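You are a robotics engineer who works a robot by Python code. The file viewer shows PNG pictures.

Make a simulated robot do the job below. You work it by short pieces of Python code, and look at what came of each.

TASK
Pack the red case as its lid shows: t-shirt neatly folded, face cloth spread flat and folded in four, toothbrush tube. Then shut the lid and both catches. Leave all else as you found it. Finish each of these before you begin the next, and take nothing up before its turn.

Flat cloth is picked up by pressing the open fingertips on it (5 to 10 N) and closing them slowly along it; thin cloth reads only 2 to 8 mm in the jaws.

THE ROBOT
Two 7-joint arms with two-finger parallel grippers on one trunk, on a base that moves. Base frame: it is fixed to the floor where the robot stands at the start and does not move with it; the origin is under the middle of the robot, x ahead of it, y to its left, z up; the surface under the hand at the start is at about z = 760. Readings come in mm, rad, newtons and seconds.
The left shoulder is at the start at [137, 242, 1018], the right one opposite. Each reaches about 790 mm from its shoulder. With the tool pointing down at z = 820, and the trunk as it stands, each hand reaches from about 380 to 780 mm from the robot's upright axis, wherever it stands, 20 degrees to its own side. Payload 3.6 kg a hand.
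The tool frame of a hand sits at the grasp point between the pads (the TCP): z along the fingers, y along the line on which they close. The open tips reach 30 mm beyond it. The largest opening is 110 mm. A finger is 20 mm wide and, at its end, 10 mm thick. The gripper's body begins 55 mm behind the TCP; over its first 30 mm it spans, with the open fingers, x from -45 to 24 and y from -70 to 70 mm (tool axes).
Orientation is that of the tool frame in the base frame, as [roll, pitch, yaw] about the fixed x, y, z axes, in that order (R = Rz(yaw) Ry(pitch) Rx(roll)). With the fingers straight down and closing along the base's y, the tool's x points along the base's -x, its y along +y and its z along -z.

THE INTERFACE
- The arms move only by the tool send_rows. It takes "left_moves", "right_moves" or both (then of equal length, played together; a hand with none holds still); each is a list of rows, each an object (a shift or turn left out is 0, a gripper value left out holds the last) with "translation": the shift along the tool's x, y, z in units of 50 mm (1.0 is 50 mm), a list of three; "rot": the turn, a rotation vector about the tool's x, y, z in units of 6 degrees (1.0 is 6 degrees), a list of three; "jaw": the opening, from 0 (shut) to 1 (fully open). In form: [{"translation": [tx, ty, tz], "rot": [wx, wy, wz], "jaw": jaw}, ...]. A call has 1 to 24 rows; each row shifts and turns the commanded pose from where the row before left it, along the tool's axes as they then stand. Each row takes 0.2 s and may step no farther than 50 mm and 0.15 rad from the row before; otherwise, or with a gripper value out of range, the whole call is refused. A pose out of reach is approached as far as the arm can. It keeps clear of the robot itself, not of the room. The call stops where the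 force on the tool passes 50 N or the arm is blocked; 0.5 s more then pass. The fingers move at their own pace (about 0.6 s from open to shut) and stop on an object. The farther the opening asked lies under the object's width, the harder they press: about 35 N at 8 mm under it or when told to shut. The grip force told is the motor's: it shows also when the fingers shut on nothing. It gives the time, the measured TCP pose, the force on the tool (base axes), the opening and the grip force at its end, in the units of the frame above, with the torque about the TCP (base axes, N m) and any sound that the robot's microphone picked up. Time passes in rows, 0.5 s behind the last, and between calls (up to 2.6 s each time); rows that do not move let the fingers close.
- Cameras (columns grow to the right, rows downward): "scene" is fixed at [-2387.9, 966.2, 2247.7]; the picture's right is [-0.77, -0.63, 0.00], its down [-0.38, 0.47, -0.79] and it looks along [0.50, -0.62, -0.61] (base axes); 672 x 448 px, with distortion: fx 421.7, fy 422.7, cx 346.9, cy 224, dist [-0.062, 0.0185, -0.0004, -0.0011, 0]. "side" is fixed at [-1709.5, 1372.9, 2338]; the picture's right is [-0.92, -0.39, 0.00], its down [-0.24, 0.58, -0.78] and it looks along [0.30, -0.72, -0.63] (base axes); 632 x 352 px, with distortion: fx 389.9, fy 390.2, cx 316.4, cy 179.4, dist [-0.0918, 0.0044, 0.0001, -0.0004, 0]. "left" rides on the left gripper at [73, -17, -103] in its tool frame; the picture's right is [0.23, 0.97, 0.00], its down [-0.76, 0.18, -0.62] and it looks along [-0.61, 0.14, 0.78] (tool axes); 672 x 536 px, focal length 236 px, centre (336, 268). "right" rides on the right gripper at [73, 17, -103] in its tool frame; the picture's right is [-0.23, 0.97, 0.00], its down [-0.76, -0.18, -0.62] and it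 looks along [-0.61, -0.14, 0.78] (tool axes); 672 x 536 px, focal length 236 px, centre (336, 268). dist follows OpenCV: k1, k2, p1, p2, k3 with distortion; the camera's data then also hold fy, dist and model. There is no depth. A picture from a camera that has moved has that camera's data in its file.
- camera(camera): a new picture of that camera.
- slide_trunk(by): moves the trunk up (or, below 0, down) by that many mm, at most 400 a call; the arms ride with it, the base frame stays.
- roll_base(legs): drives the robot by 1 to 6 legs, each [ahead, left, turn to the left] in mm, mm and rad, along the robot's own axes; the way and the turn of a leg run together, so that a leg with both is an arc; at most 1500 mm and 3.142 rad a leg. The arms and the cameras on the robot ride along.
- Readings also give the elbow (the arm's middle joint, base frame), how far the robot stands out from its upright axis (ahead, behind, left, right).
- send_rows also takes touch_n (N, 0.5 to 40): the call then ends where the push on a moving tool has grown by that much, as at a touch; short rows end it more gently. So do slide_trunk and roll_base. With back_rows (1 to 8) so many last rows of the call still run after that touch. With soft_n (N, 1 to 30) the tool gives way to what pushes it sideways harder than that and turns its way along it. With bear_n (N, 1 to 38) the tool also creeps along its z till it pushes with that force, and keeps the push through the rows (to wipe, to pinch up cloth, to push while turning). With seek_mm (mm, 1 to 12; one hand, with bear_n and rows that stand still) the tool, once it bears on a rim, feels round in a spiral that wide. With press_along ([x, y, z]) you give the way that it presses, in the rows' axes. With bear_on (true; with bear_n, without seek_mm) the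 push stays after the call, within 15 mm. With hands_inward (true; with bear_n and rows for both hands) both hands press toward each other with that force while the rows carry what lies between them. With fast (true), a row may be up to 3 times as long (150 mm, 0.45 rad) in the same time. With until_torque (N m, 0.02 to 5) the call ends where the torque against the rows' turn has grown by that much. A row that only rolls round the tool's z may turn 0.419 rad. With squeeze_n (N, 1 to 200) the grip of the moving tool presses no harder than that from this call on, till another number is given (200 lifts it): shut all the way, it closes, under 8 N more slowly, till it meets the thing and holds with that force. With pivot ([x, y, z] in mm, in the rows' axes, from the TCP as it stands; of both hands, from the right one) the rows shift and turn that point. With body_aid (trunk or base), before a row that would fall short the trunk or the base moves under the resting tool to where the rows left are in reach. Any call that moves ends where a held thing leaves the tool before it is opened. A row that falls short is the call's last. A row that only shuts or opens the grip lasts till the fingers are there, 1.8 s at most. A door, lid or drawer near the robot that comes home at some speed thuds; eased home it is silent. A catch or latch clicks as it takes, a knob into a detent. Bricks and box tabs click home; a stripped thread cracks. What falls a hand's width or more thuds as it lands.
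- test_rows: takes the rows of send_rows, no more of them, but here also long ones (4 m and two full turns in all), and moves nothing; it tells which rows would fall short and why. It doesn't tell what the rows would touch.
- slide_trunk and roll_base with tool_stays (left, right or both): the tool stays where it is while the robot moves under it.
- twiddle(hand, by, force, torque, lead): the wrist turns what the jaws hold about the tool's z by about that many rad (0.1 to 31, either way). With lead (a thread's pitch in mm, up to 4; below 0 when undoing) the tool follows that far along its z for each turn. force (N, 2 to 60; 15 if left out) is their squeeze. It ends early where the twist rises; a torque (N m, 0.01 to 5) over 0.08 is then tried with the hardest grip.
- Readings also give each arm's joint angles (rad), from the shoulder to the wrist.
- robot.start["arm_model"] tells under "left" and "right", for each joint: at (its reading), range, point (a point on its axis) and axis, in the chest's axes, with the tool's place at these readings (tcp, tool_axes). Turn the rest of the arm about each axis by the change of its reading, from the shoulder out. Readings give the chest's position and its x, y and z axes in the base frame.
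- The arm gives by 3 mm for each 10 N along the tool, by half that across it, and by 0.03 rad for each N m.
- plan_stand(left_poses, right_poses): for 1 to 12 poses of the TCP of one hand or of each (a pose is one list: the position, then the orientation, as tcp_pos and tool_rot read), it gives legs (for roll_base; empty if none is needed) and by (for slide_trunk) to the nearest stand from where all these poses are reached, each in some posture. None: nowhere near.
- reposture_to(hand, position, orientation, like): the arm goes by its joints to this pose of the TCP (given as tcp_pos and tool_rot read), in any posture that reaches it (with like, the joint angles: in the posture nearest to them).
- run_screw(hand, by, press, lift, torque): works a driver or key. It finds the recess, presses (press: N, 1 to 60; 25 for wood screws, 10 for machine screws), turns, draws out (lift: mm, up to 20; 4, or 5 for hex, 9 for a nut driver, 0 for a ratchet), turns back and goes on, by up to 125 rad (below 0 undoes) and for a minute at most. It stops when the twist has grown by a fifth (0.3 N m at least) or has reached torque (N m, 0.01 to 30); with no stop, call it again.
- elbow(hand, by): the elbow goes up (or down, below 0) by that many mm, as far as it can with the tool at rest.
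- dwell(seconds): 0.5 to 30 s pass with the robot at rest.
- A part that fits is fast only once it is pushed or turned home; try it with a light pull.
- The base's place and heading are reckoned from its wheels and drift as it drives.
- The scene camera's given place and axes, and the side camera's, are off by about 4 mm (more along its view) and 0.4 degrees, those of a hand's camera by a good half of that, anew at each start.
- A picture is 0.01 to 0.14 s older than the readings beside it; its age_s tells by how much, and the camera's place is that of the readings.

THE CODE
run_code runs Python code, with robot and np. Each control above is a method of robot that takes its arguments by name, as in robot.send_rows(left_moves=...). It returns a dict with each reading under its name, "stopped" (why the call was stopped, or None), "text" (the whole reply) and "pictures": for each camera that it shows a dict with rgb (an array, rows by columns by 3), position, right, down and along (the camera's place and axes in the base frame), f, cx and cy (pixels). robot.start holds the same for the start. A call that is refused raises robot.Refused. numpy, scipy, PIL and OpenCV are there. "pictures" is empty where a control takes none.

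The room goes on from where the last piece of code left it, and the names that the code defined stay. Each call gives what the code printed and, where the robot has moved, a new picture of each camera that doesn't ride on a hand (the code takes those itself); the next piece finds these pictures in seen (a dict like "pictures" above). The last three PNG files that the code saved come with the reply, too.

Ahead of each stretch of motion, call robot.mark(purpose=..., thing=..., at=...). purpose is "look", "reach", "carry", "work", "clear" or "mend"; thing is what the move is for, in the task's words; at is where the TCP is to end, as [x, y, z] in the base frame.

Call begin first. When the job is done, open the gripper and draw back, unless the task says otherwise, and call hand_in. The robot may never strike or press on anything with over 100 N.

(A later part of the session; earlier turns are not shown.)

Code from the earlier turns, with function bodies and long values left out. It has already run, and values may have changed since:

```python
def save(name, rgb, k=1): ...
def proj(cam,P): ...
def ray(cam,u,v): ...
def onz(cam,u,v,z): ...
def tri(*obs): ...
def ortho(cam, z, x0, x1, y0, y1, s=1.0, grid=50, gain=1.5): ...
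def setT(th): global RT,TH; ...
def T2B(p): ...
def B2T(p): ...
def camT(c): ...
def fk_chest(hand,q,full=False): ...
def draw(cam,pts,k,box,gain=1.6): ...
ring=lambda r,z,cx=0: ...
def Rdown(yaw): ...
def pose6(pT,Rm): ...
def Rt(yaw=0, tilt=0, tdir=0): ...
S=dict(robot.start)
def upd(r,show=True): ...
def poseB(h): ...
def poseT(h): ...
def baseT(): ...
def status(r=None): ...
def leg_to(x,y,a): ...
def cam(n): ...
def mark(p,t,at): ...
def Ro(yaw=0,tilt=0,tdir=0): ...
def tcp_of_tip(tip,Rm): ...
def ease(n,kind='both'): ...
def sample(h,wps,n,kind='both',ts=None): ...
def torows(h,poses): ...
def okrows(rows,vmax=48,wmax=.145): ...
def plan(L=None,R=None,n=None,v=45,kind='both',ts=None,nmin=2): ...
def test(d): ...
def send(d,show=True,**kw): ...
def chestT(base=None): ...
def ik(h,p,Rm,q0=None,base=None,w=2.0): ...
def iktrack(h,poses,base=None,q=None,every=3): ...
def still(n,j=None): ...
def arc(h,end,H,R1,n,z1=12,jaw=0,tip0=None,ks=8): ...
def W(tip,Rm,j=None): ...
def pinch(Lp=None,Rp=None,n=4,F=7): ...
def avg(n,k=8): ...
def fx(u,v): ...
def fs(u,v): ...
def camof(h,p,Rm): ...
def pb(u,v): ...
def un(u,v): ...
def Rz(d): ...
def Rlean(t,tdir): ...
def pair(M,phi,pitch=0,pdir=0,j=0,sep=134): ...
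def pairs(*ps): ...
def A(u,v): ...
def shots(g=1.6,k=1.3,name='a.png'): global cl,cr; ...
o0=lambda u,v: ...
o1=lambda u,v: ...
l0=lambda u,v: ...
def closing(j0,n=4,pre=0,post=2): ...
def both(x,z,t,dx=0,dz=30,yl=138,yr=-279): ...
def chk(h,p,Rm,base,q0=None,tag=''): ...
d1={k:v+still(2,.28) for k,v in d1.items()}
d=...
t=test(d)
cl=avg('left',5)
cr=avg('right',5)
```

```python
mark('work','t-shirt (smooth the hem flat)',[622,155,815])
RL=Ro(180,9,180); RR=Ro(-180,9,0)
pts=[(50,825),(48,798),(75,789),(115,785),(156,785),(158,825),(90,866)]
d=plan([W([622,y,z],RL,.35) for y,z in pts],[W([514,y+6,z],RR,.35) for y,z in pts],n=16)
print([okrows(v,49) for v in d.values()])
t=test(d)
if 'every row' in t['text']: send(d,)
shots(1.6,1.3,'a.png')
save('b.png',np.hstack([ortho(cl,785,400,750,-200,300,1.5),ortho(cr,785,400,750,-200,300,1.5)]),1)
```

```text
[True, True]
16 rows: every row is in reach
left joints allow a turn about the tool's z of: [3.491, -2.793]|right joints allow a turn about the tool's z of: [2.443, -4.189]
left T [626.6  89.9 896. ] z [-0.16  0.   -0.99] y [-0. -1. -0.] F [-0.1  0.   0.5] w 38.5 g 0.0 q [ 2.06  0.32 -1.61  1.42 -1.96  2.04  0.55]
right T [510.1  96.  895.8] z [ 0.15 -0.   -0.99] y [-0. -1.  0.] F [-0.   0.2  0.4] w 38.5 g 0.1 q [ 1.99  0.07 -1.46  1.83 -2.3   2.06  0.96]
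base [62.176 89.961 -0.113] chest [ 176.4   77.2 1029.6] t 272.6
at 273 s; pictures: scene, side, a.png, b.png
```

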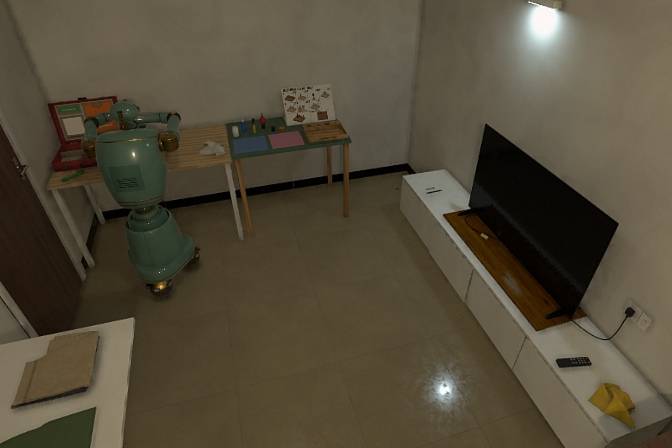

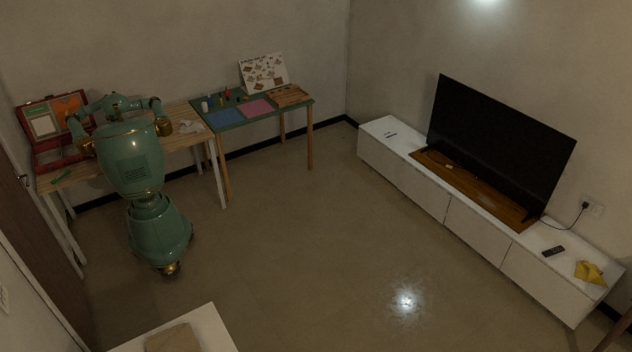

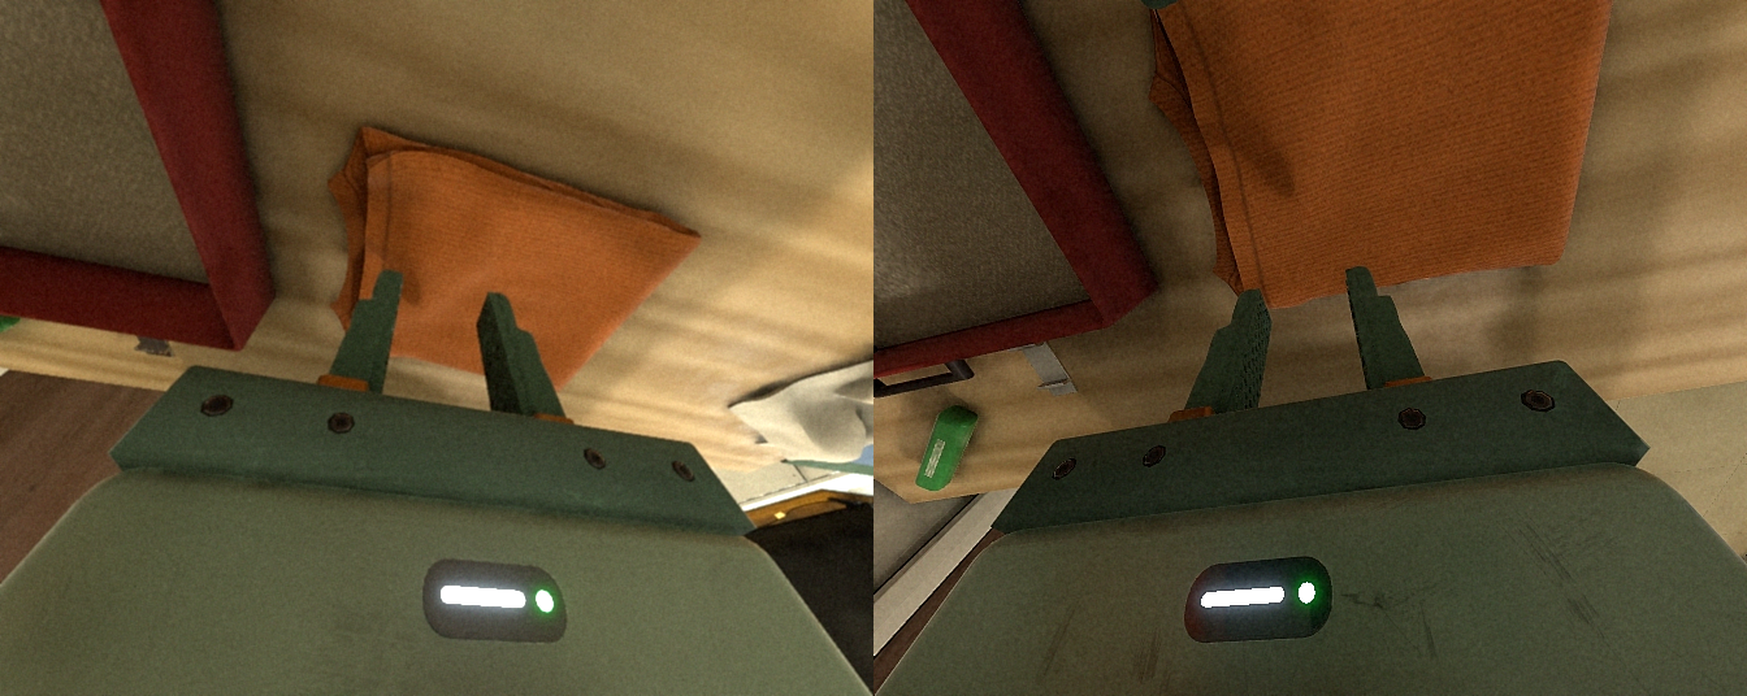

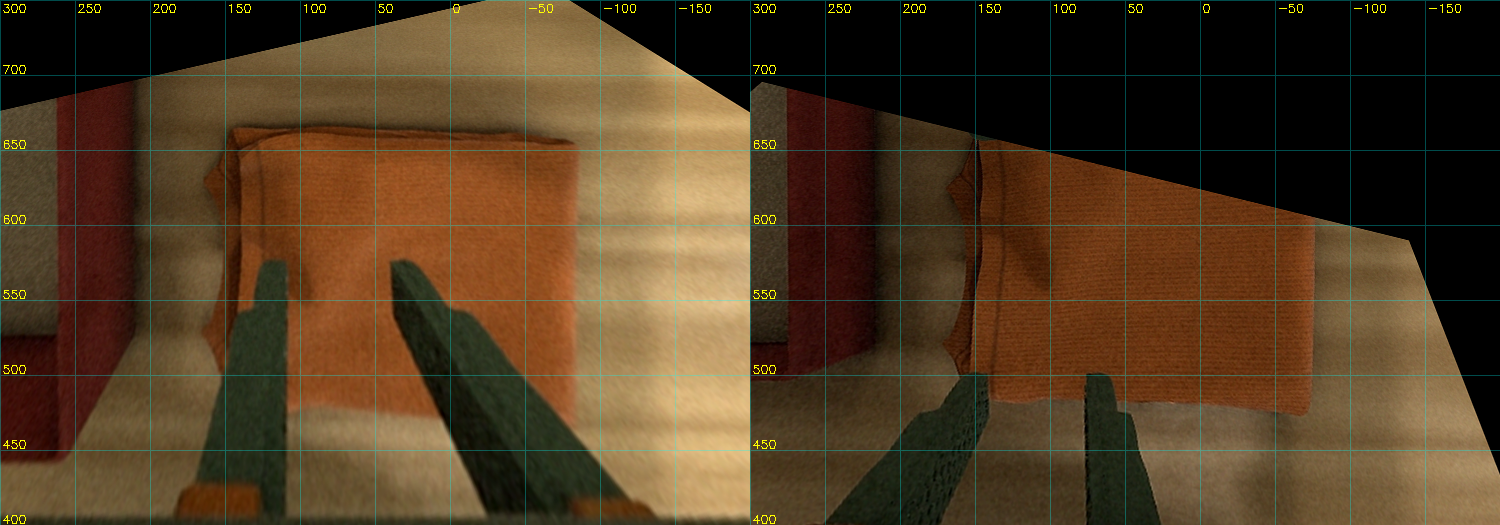

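```python
mark('reach','t-shirt (folded end)',[633,-67,797])
RL=Ro(180,8,150); RR=Ro(-180,8,30)
d=plan([W([626,-10,850],RL,.5),W([628,-62,808],RL,.5)],[W([506,-2,850],RR,.5),W([502,-53,808],RR,.5)],v=45)
t=test(d)
if 'every row' in t['text']: send(d)
shots(1.6,1.3,'a.png')
save('b.png',np.hstack([ortho(cl,780,400,750,-200,300,1.5),ortho(cr,780,400,750,-200,300,1.5)]),1)
print(test(plan([W([628,-64,765],RL,.5)],[W([502,-55,765],RR,.5)],n=2))['text'])
```

```text
5 rows: every row is in reach
left joints allow a turn about the tool's z of: [3.491, -2.618]|right joints allow a turn about the tool's z of: [2.443, -4.189]
left T [631.6 -63.6 837.7] z [-0.12  0.07 -0.99] y [-0.   -1.   -0.07] F [-0.3 -0.2  0.4] w 55.5 g 0.1 q [ 1.96 -0.29 -1.71  0.7  -1.99  2.    0.44]
right T [497.7 -54.7 837.3] z [ 0.12  0.07 -0.99] y [ 0.01 -1.   -0.07] F [-0.   0.2  0.1] w 54.5 g 0.1 q [ 1.81  0.61 -1.46  2.21 -2.34  1.92  0.85]
base [62.176 89.961 -0.115] chest [ 176.4   77.  1029.7] t 274.1
2 rows: every row is in reach
every row is in reach
at 274 s; pictures: scene, side, a.png, b.png
```

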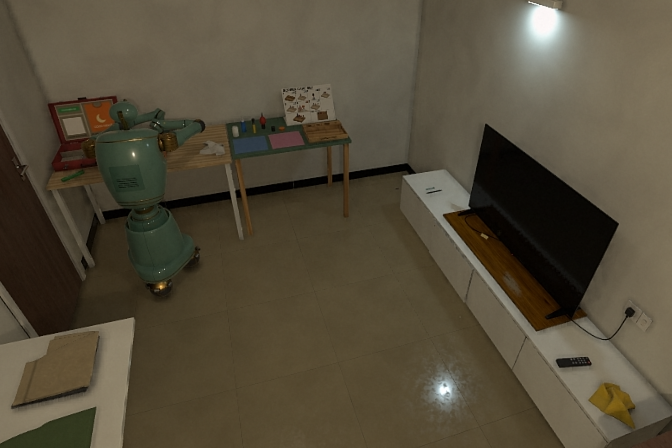

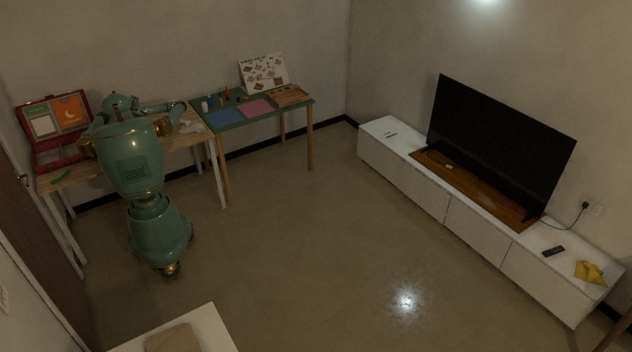

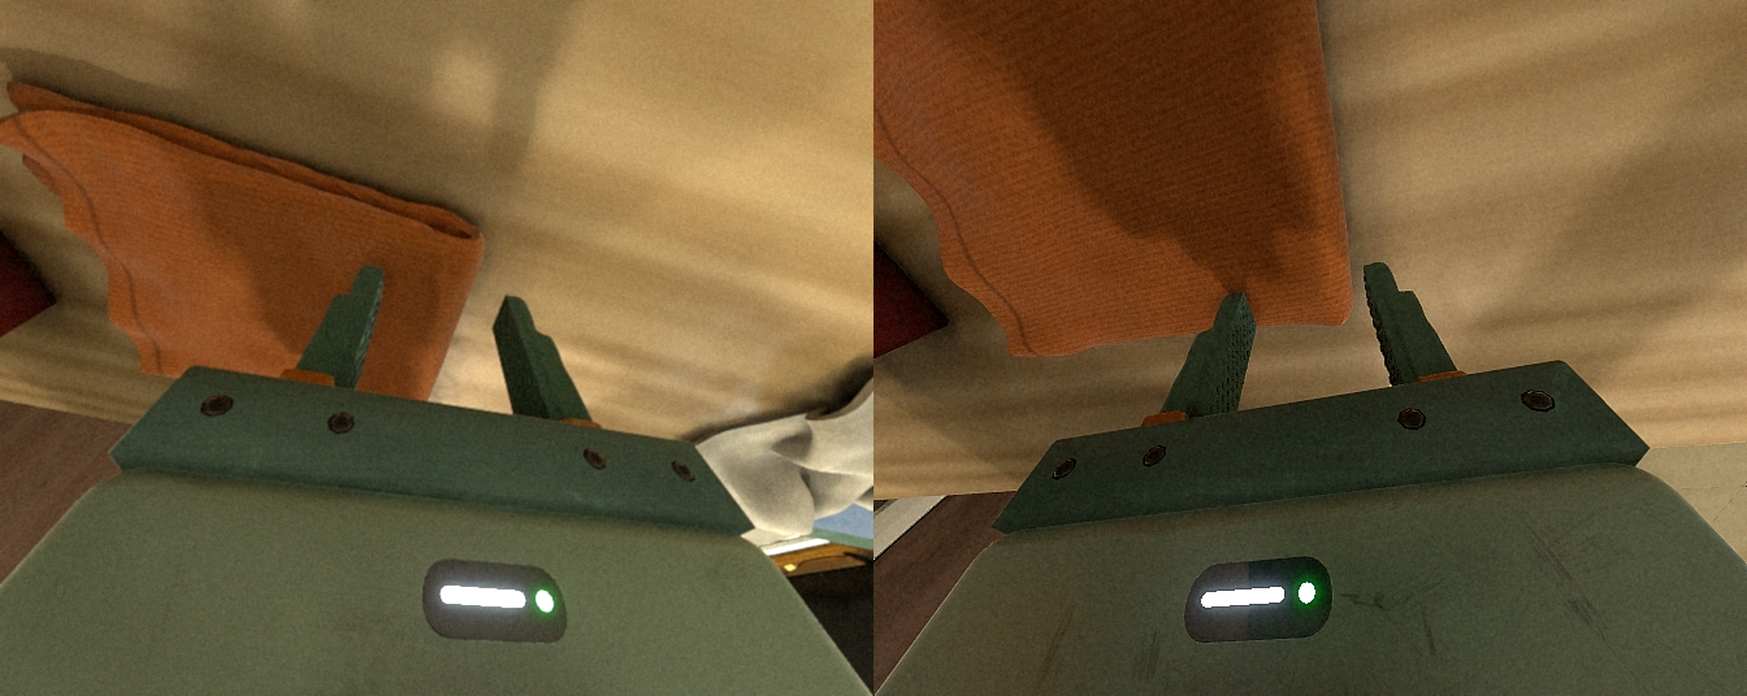

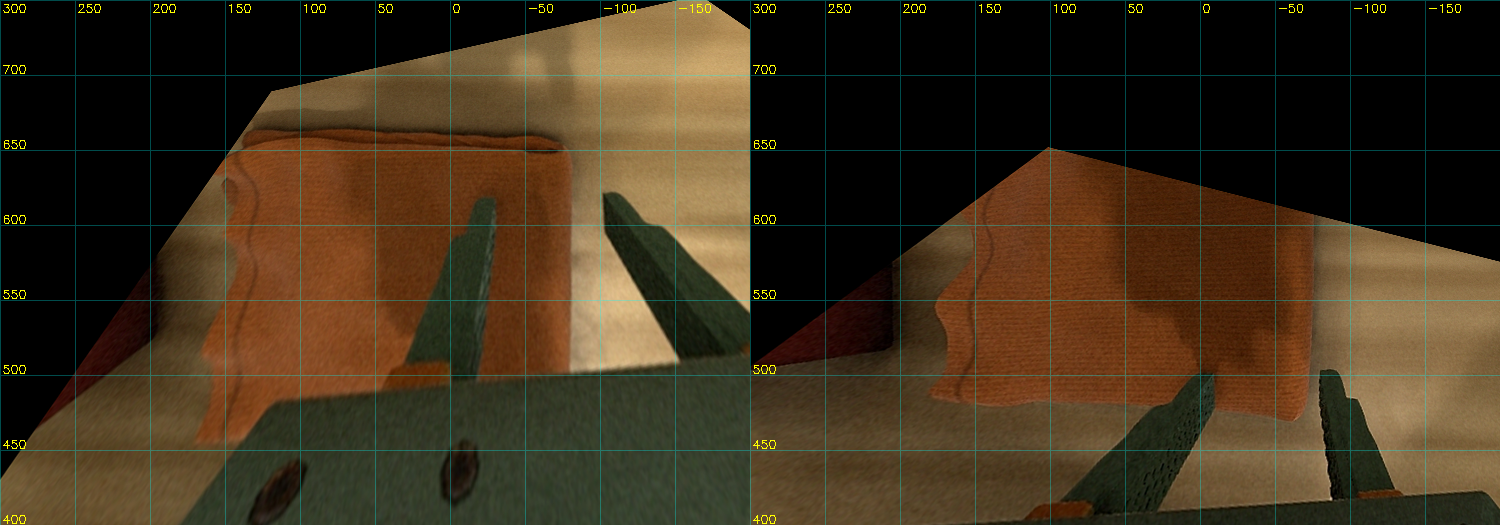

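```python
r=pinch(([630,-59,799],),([499,-51,799],),n=4,F=7)
shots(1.6,1.3,'a.png')
```

```text
touch [('left', array([629.3, -59.1, 796.6]), [-0.1, -0.8, 9.0]), ('right', array([499.8, -51.5, 797.3]), [-1.1, -1.2, 8.3])]
left joints allow a turn about the tool's z of: [3.491, -2.618]|right joints allow a turn about the tool's z of: [2.443, -4.189]
left T [629.7 -59.1 799.2] z [-0.12  0.07 -0.99] y [-0.   -1.   -0.07] F [-0.5 -1.1  8.2] w 8.0 g 27.3 q [ 1.89 -0.26 -1.72  0.74 -2.01  1.92  0.49]
right T [499.4 -51.  799.4] z [ 0.13  0.07 -0.99] y [ 0.   -1.   -0.07] F [-0.2 -0.6  8. ] w 8.2 g 28.3 q [ 1.73  0.6  -1.52  2.19 -2.42  1.86  0.88]
base [62.092 89.906 -0.115] chest [ 175.5   76.8 1029.9] t 278.0
at 278 s; pictures: scene, side, a.png
```

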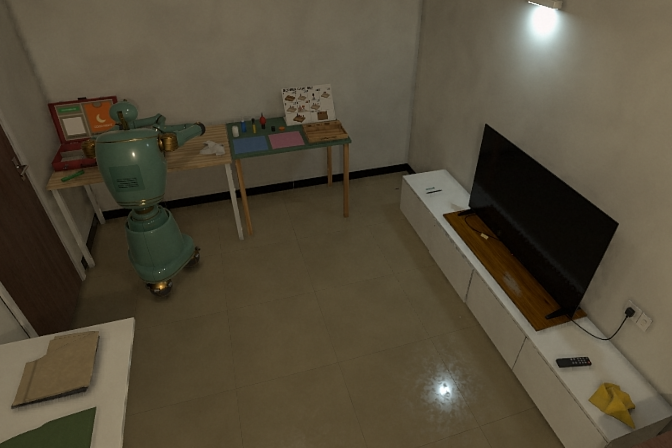

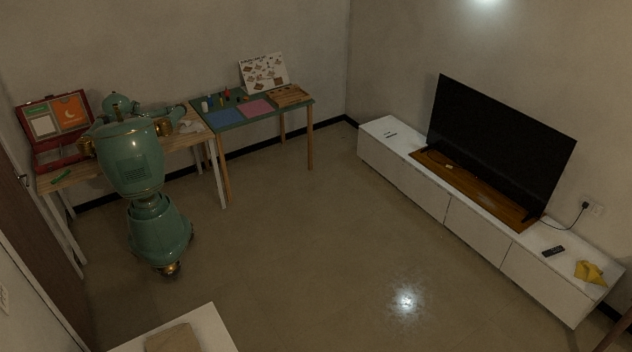

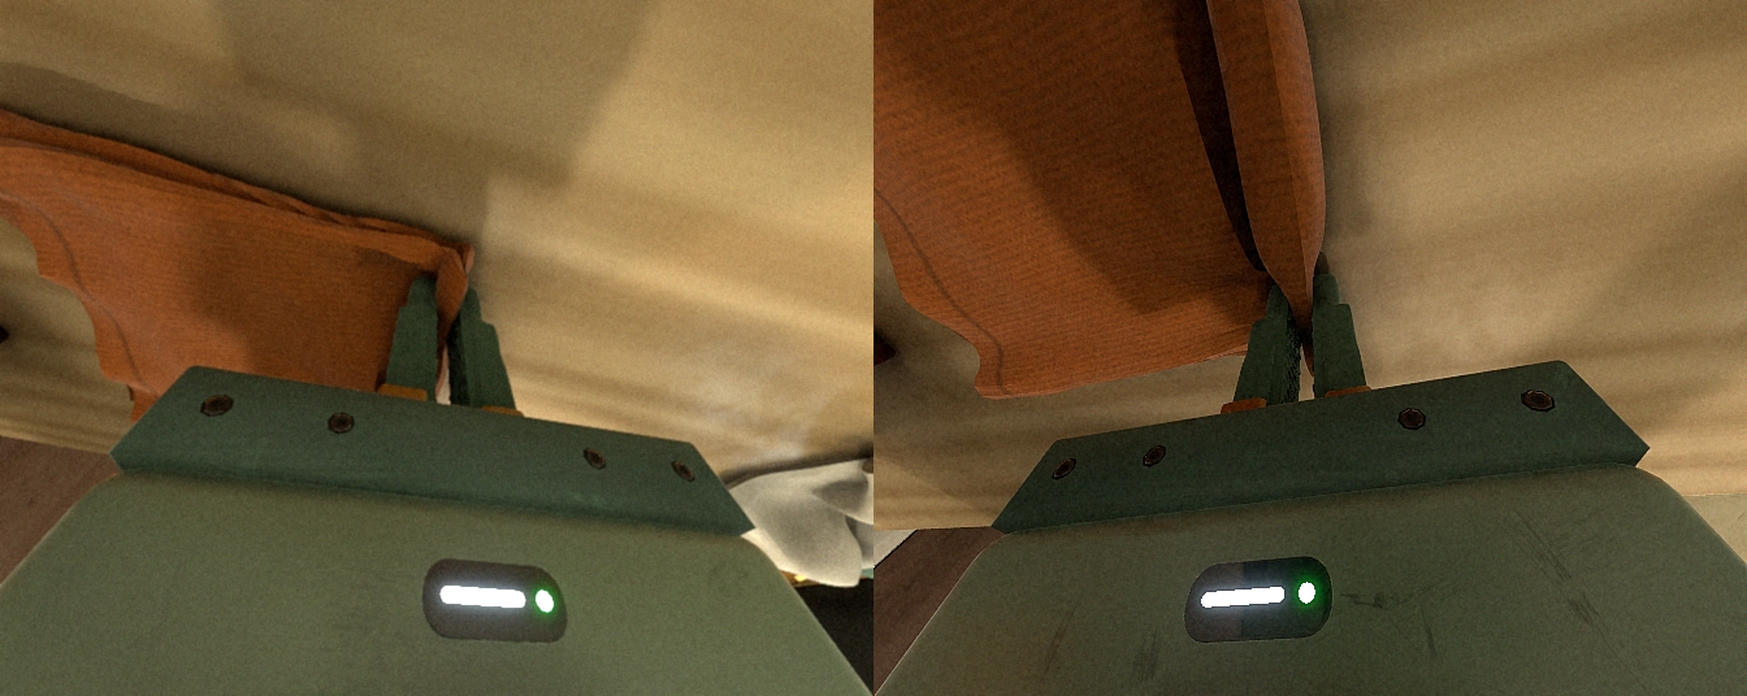

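```python
SEP=123
mark('carry','t-shirt',[620,135,1095])
L,R_=pairs(pair([564,-40,830],0,sep=SEP),pair([564,15,925],0,sep=SEP),pair([570,65,1010],8,sep=SEP),pair([585,95,1065],35,8,0,sep=SEP))
d=plan(L,R_,v=42)
t=test(d)
if 'every row' in t['text']:
    send(d); shots(1.6,1.3,'a.png')
```

```text
16 rows: every row is in reach
left joints allow a turn about the tool's z of: [3.84, -2.443]|right joints allow a turn about the tool's z of: [3.316, -2.967]
left T [ 635.3  130.1 1091.7] z [ 0.04 -0.06 -1.  ] y [ 0.57 -0.82  0.07] F [-0.2 -0.1 -0.1] w 7.0 g 23.7 q [ 2.44  0.38 -1.56  1.31 -1.96  2.29  0.9 ]
right T [ 527.7   59.4 1091.6] z [ 0.23  0.07 -0.97] y [ 0.57 -0.82  0.08] F [ 0.1  0.3 -0.3] w 7.5 g 26.2 q [ 2.44  0.18 -1.35  1.62 -1.98  2.14  0.05]
base [62.176 89.961 -0.115] chest [ 176.8   77.1 1029.3] t 282.4
at 283 s; pictures: scene, side, a.png
```

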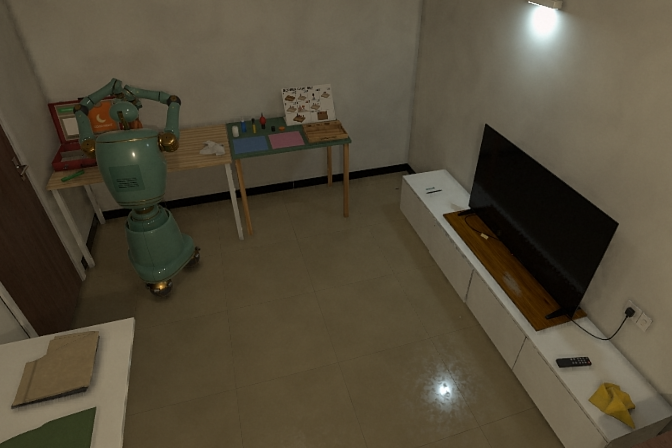

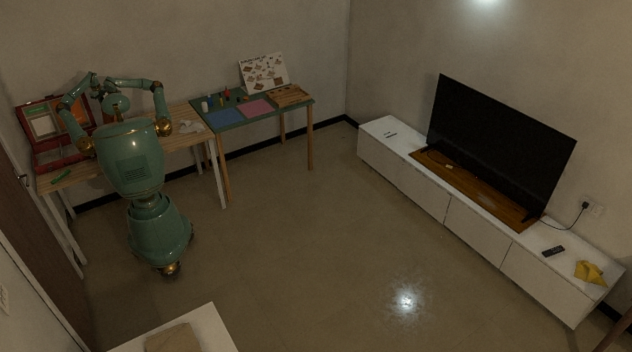

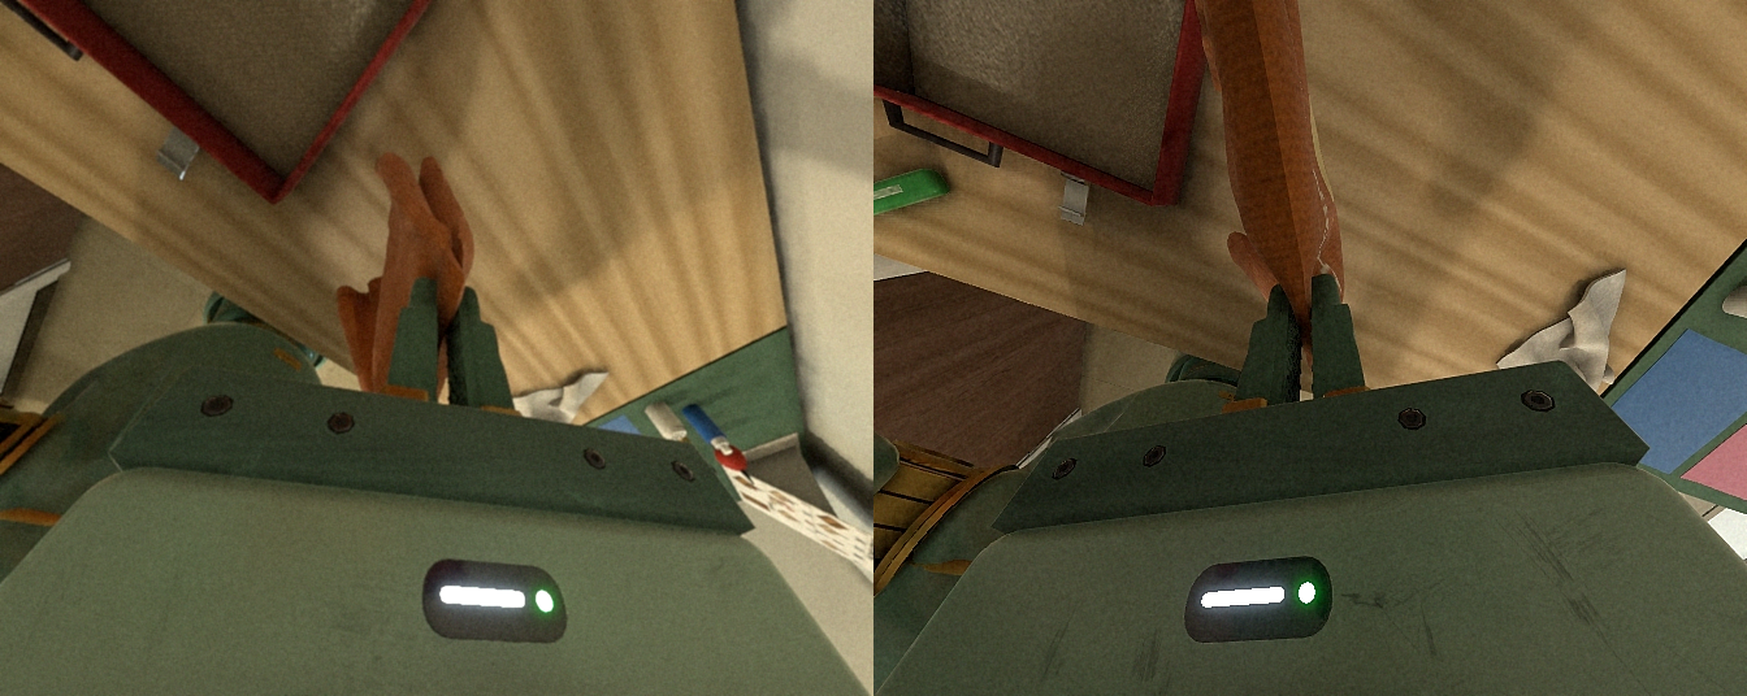

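```python
b=baseT(); e=B2T(np.array(S['left_elbow']))-np.r_[b[:2],0]; e2=Rz(15-np.degrees(b[2]))@e+[62,130,0]; print('left elbow after',np.round(e2))
mark('carry','t-shirt',[580,380,1092])
if e2[1]<650:
    upd(robot.roll_base(legs=[leg_to(62,130,np.radians(15))]))
    shots(1.6,1.3,'a.png')
    save('b.png',np.hstack([ortho(cl,832,450,900,150,750,1.3),ortho(cr,832,450,900,150,750,1.3)]),1)
```

```text
left elbow after [ 352.  550. 1179.]
left T [ 579.3  381.  1092.2] z [ 0.06 -0.05 -1.  ] y [ 0.83 -0.55  0.08] F [-0.5 -0.2 -0.4] w 7.0 g 23.6 q [ 2.44  0.39 -1.56  1.32 -1.96  2.28  0.9 ]
right T [ 505.4  274.4 1091.9] z [ 0.19  0.15 -0.97] y [ 0.83 -0.55  0.08] F [ 0.5  0.3 -0.3] w 7.5 g 26.4 q [ 2.44  0.18 -1.35  1.62 -1.98  2.14  0.05]
base [ 64.896 132.414   0.265] chest [ 172.7  161.4 1029.3] t 284.7
at 285 s; pictures: scene, side, a.png, b.png
```

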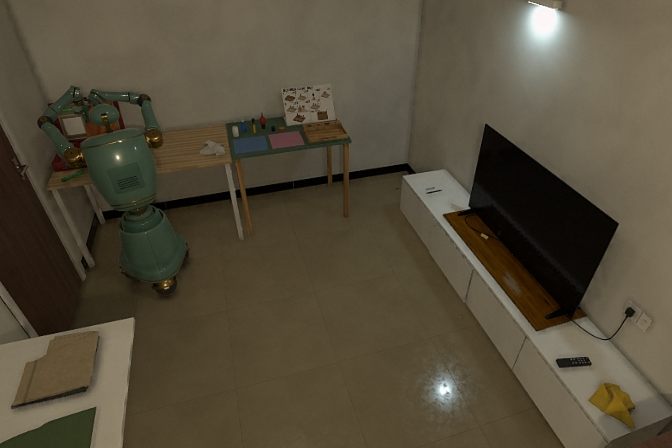

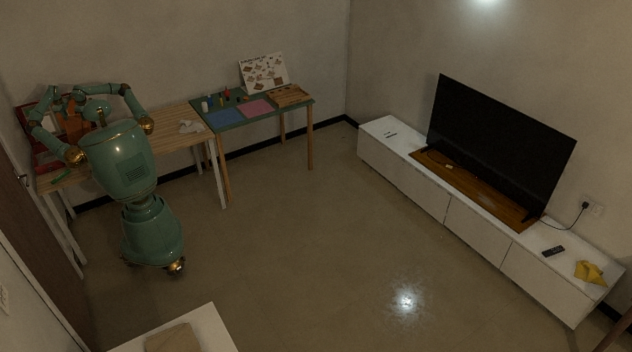

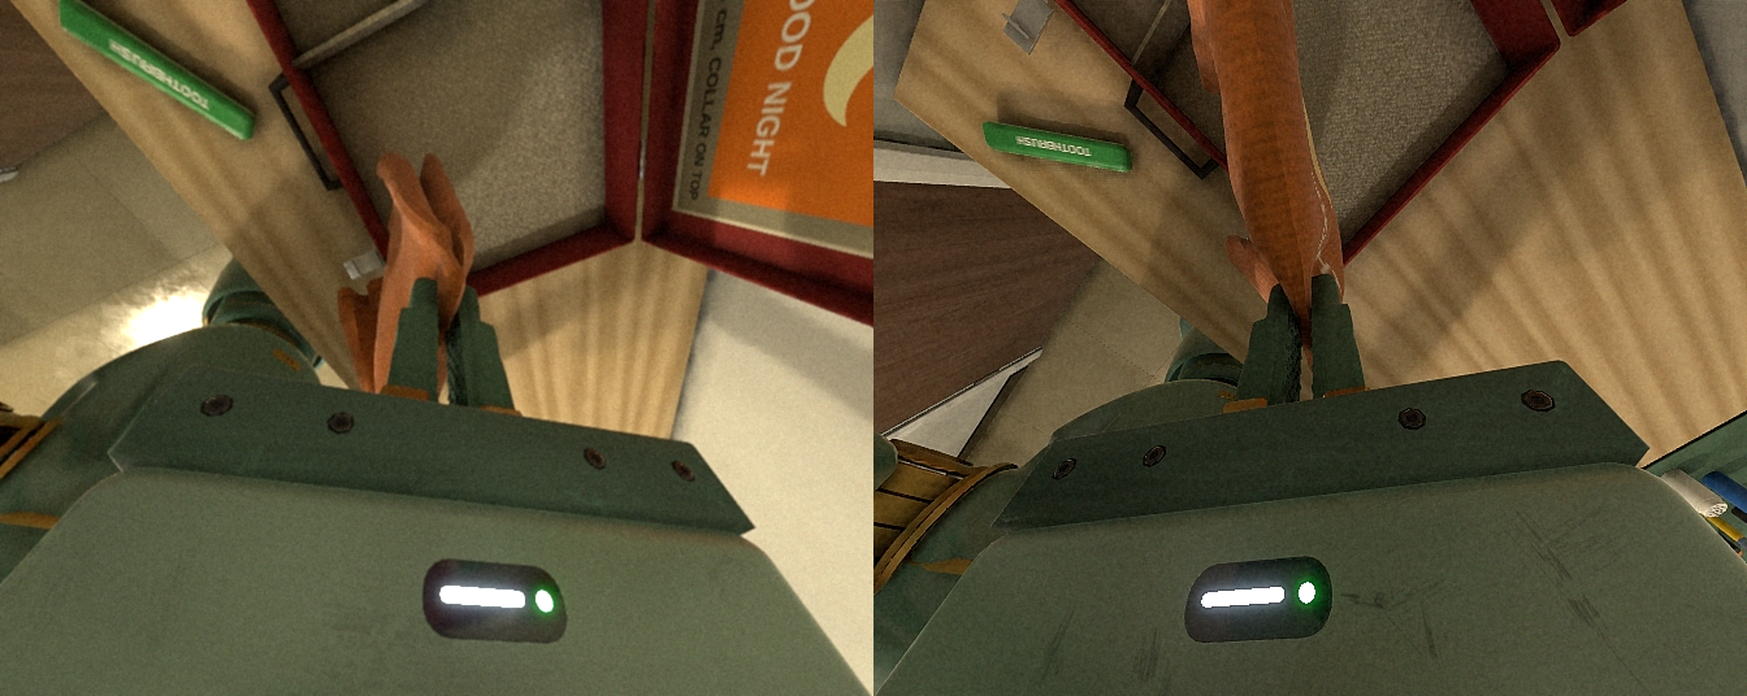

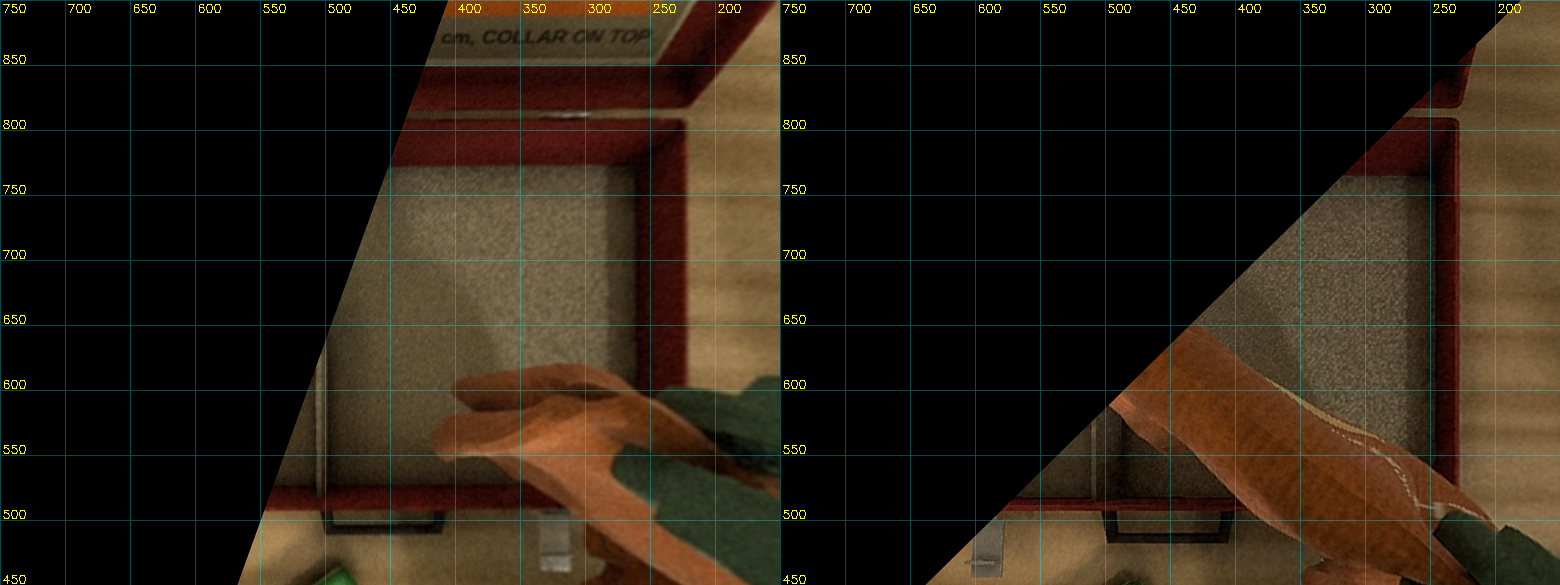

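```python
Y=364
mark('carry','t-shirt',[765,Y+62,1040])
L,R_=pairs(pair([625,350,1070],80,14,0,sep=SEP),pair([715,Y,1060],90,22,0,sep=SEP),pair([780,Y,1005],90,30,0,sep=SEP))
d=plan(L,R_,v=40)
t=test(d)
if 'every row' in t['text']:
    send(d); shots(2.0,1.3,'a.png')
    print(np.round(B2T(np.array(S['left_elbow']))))
```

```text
12 rows: every row is in reach
left joints allow a turn about the tool's z of: [4.363, -1.745]|right joints allow a turn about the tool's z of: [4.189, -2.094]
left T [ 767.6  428.5 1030.4] z [ 0.49 -0.12 -0.86] y [0.87 0.   0.5 ] F [ 0.4  1.4 -0.9] w 7.0 g 24.2 q [ 2.13  0.22 -1.37  0.81 -2.13  1.65  1.39]
right T [ 762.7  298.2 1030.6] z [ 0.5   0.12 -0.86] y [ 0.87 -0.01  0.5 ] F [-0.1  0.1 -0.3] w 7.5 g 25.9 q [ 2.29  0.04 -1.69  0.92 -2.12  1.67 -0.94]
base [ 64.896 132.414   0.265] chest [ 173.   161.1 1029.2] t 288.6
[ 407.  517. 1100.]
at 289 s; pictures: scene, side, a.png
```

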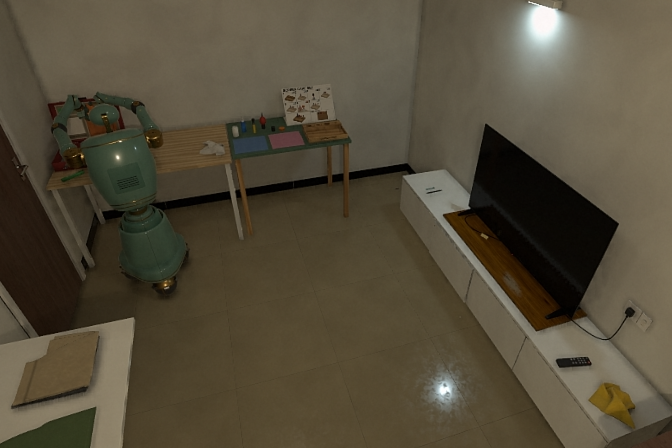

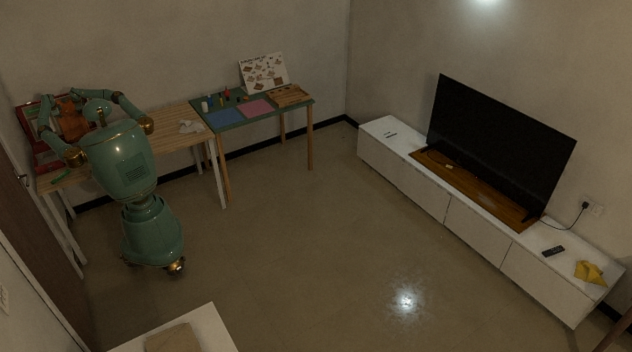

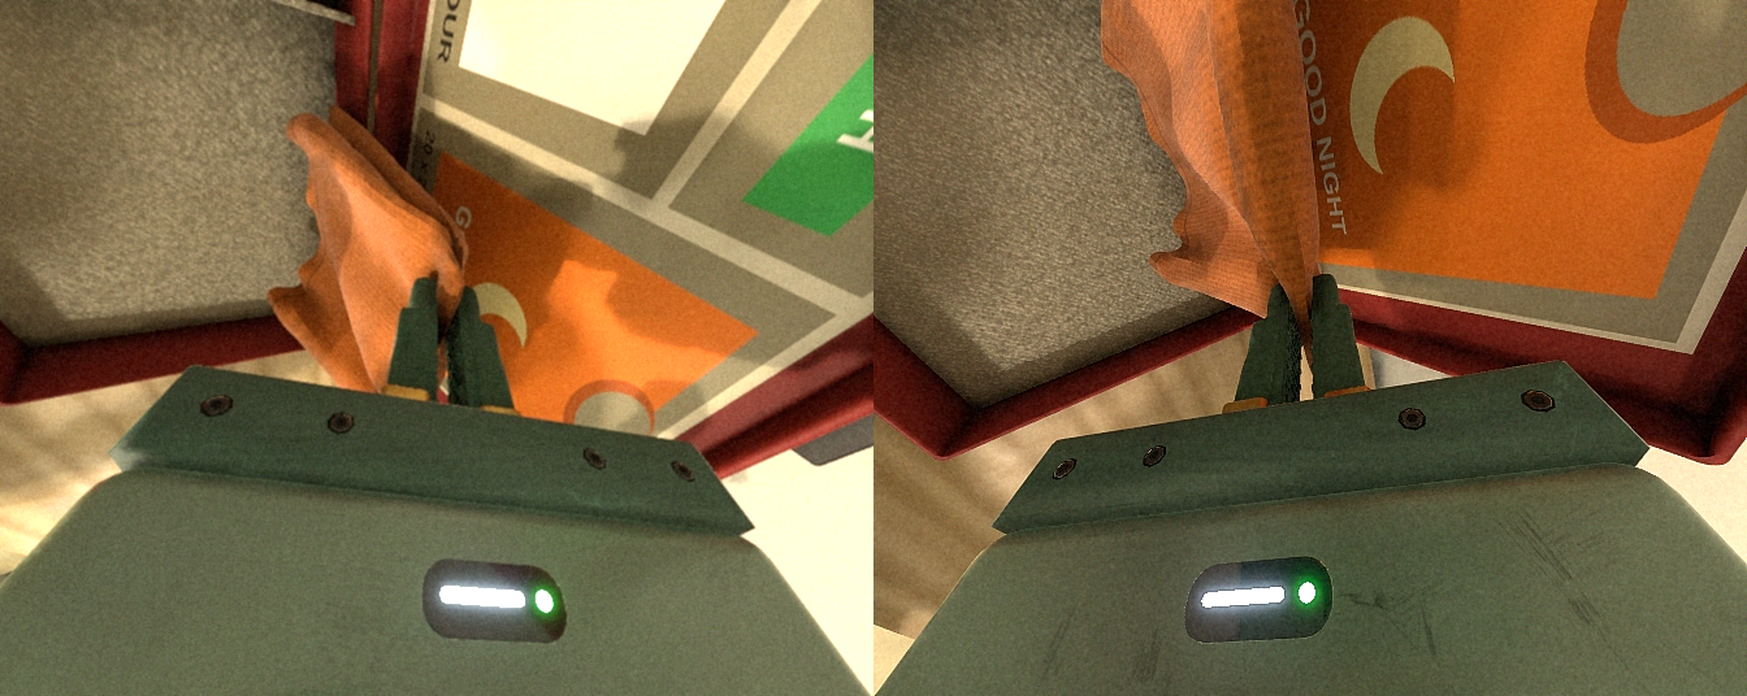

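```python
for a,b in [((270,292),(1152,258)),((300,270),(1172,218)),((308,205),(1145,130)),((288,128),(1103,55))]:
    print(tri(A(*a),A(*b)))
c,u,v=A(330,107)
for z in (800,810,820,830): print(z,np.round(onz(c,u,v,z)))
for nm,(a,z) in {'back wall foot L':((337,60),768),'rim L':((368,60),832),'right wall foot':((150,335),768),'right foot R':((1100,355),768),'divider':((310,8),812)}.items():
    print(nm,np.round(onz(*A(*a),z)))
```

```text
(array([717.69311464, 323.57756645, 853.49325828]), [0.3895017616284207, 0.38950176162833855])
(array([743.81203034, 346.64769441, 857.51089976]), [0.1913615929556605, 0.19136159295549734])
(array([752.46365068, 402.75260854, 857.22865813]), [1.7009293221580837, 1.7009293221580315])
(array([747.04494886, 447.20119939, 841.40951138]), [0.6668059128844733, 0.6668059128843302])
800 [787. 455. 800.]
810 [784. 457. 810.]
820 [781. 459. 820.]
830 [779. 461. 830.]
back wall foot L [801. 480. 768.]
rim L [804. 490. 832.]
right wall foot [599. 218. 768.]
right foot R [625. 238. 768.]
divider [772. 506. 812.]
at 289 s; pictures: none, as the robot has not moved
```

```python
mark('carry','t-shirt',[650,Y+62,875])
L,R_=pairs(pair([803,Y,985],90,33,0,sep=SEP),pair([808,Y,966],90,34,0,sep=SEP),pair([796,Y,946],90,34,0,sep=SEP),pair([745,Y,914],90,31,0,sep=SEP),pair([672,Y,858],90,24,0,sep=SEP))
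d=plan(L,R_,n=13)
t=test(d)
if 'every row' in t['text']:
    send(d); shots(2.0,1.3,'a.png')
    print(np.round(B2T(np.array(S['left_elbow']))))
```

```text
13 rows: every row is in reach
left joints allow a turn about the tool's z of: [4.887, -1.571]|right joints allow a turn about the tool's z of: [3.665, -2.618]
left T [662.  429.9 885. ] z [ 0.41 -0.13 -0.9 ] y [ 0.91 -0.    0.41] F [ 0.7  0.9 -0.6] w 7.0 g 23.6 q [ 1.86  0.61 -1.4   1.59 -2.24  1.56  1.81]
right T [658.1 297.9 885.2] z [ 0.4   0.12 -0.91] y [0.91 0.   0.4 ] F [0.2 0.5 0.2] w 7.5 g 26.6 q [ 2.09  0.18 -1.71  1.52 -2.29  1.64 -0.44]
base [ 64.896 132.414   0.265] chest [ 172.5  161.  1029.9] t 292.2
[ 349.  619. 1017.]
at 292 s; pictures: scene, side, a.png
```

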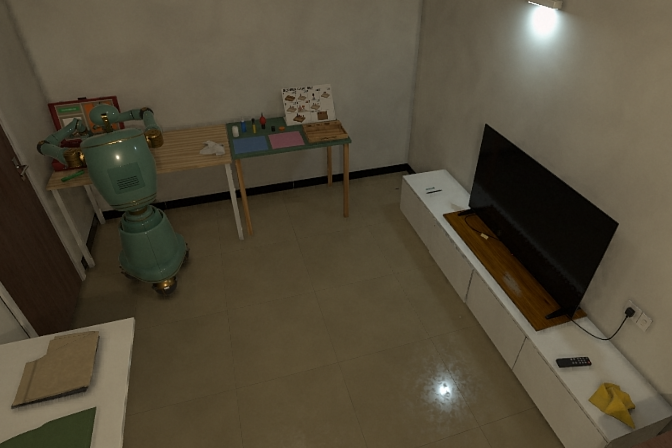

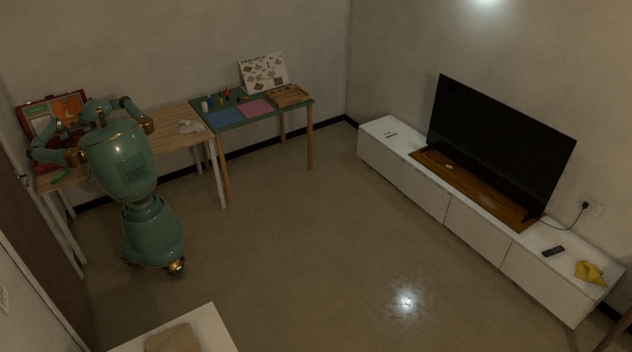

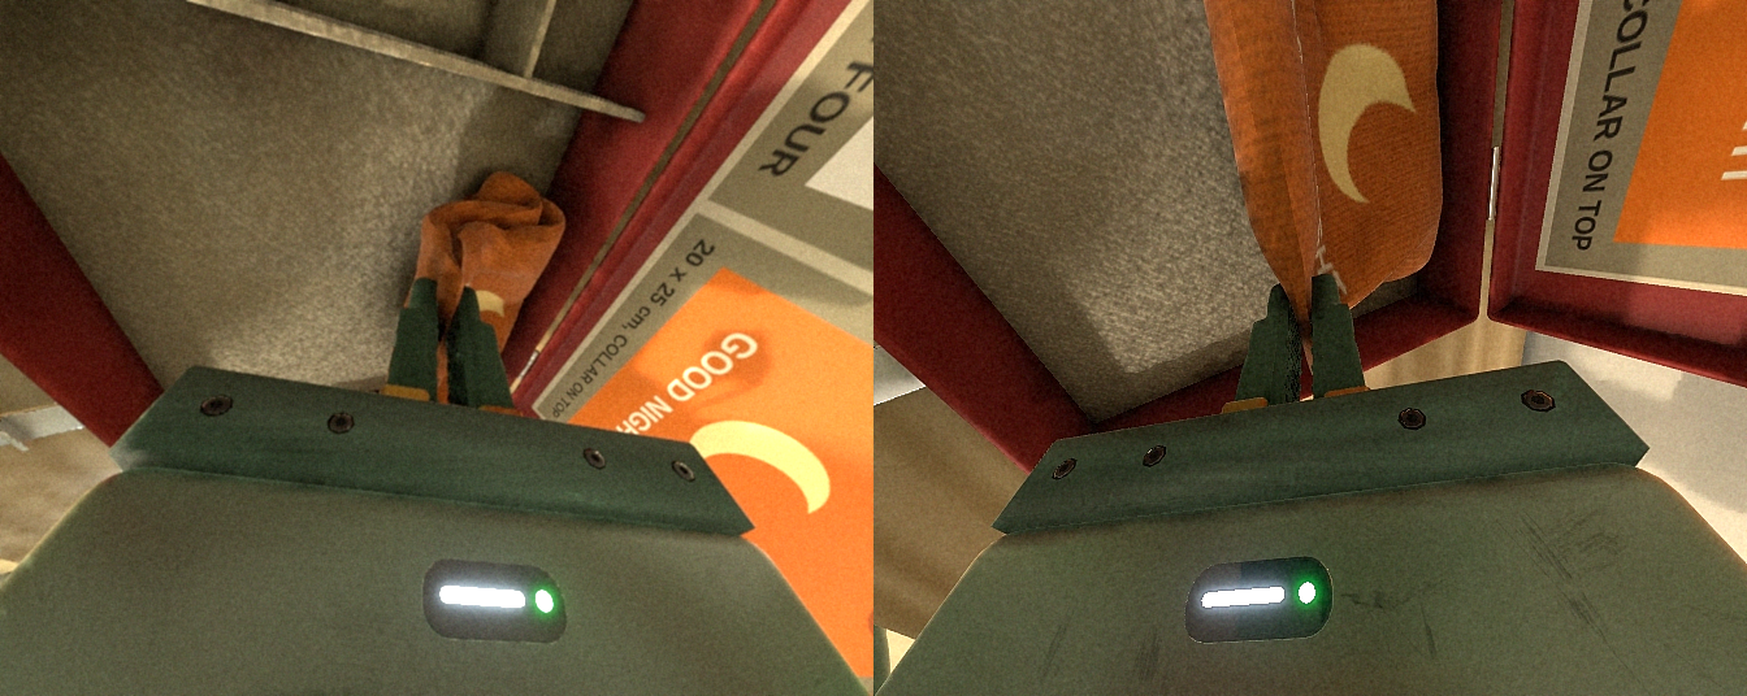

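```python
cl=avg('left',5); cr=avg('right',5)
save('a.png',np.hstack([draw(cl,[],4,(280,100,480,320),2.2),draw(cr,[],3.2,(230,0,480,275),2.4)]),1)
for uv in [(500,172),(480,190),(535,190),(565,210),(545,205)]:
    print(uv,[np.round(onz(*A(*uv),z)) for z in (770,780,795)])
for uv in [(1441,60),(1441,200),(1420,265),(1415,110),(1362,203)]:
    print(uv,[np.round(onz(*A(*uv),z)) for z in (780,795,810)])
```

```text
(500, 172) [array([751., 459., 770.]), array([744., 462., 780.]), array([732., 467., 795.])]
(480, 190) [array([740., 447., 770.]), array([733., 450., 780.]), array([723., 455., 795.])]
(535, 190) [array([788., 450., 770.]), array([778., 454., 780.]), array([764., 459., 795.])]
(565, 210) [array([828., 437., 770.]), array([817., 441., 780.]), array([800., 447., 795.])]
(545, 205) [array([804., 440., 770.]), array([794., 444., 780.]), array([779., 450., 795.])]
(1441, 60) [array([819., 393., 780.]), array([805., 391., 795.]), array([792., 388., 810.])]
(1441, 200) [array([818., 308., 780.]), array([805., 312., 795.]), array([791., 315., 810.])]
(1420, 265) [array([796., 262., 780.]), array([784., 269., 795.]), array([772., 276., 810.])]
(1415, 110) [array([797., 370., 780.]), array([785., 369., 795.]), array([773., 369., 810.])]
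(1362, 203) [array([748., 324., 780.]), array([740., 326., 795.]), array([731., 329., 810.])]
at 292 s; pictures: a.png
```

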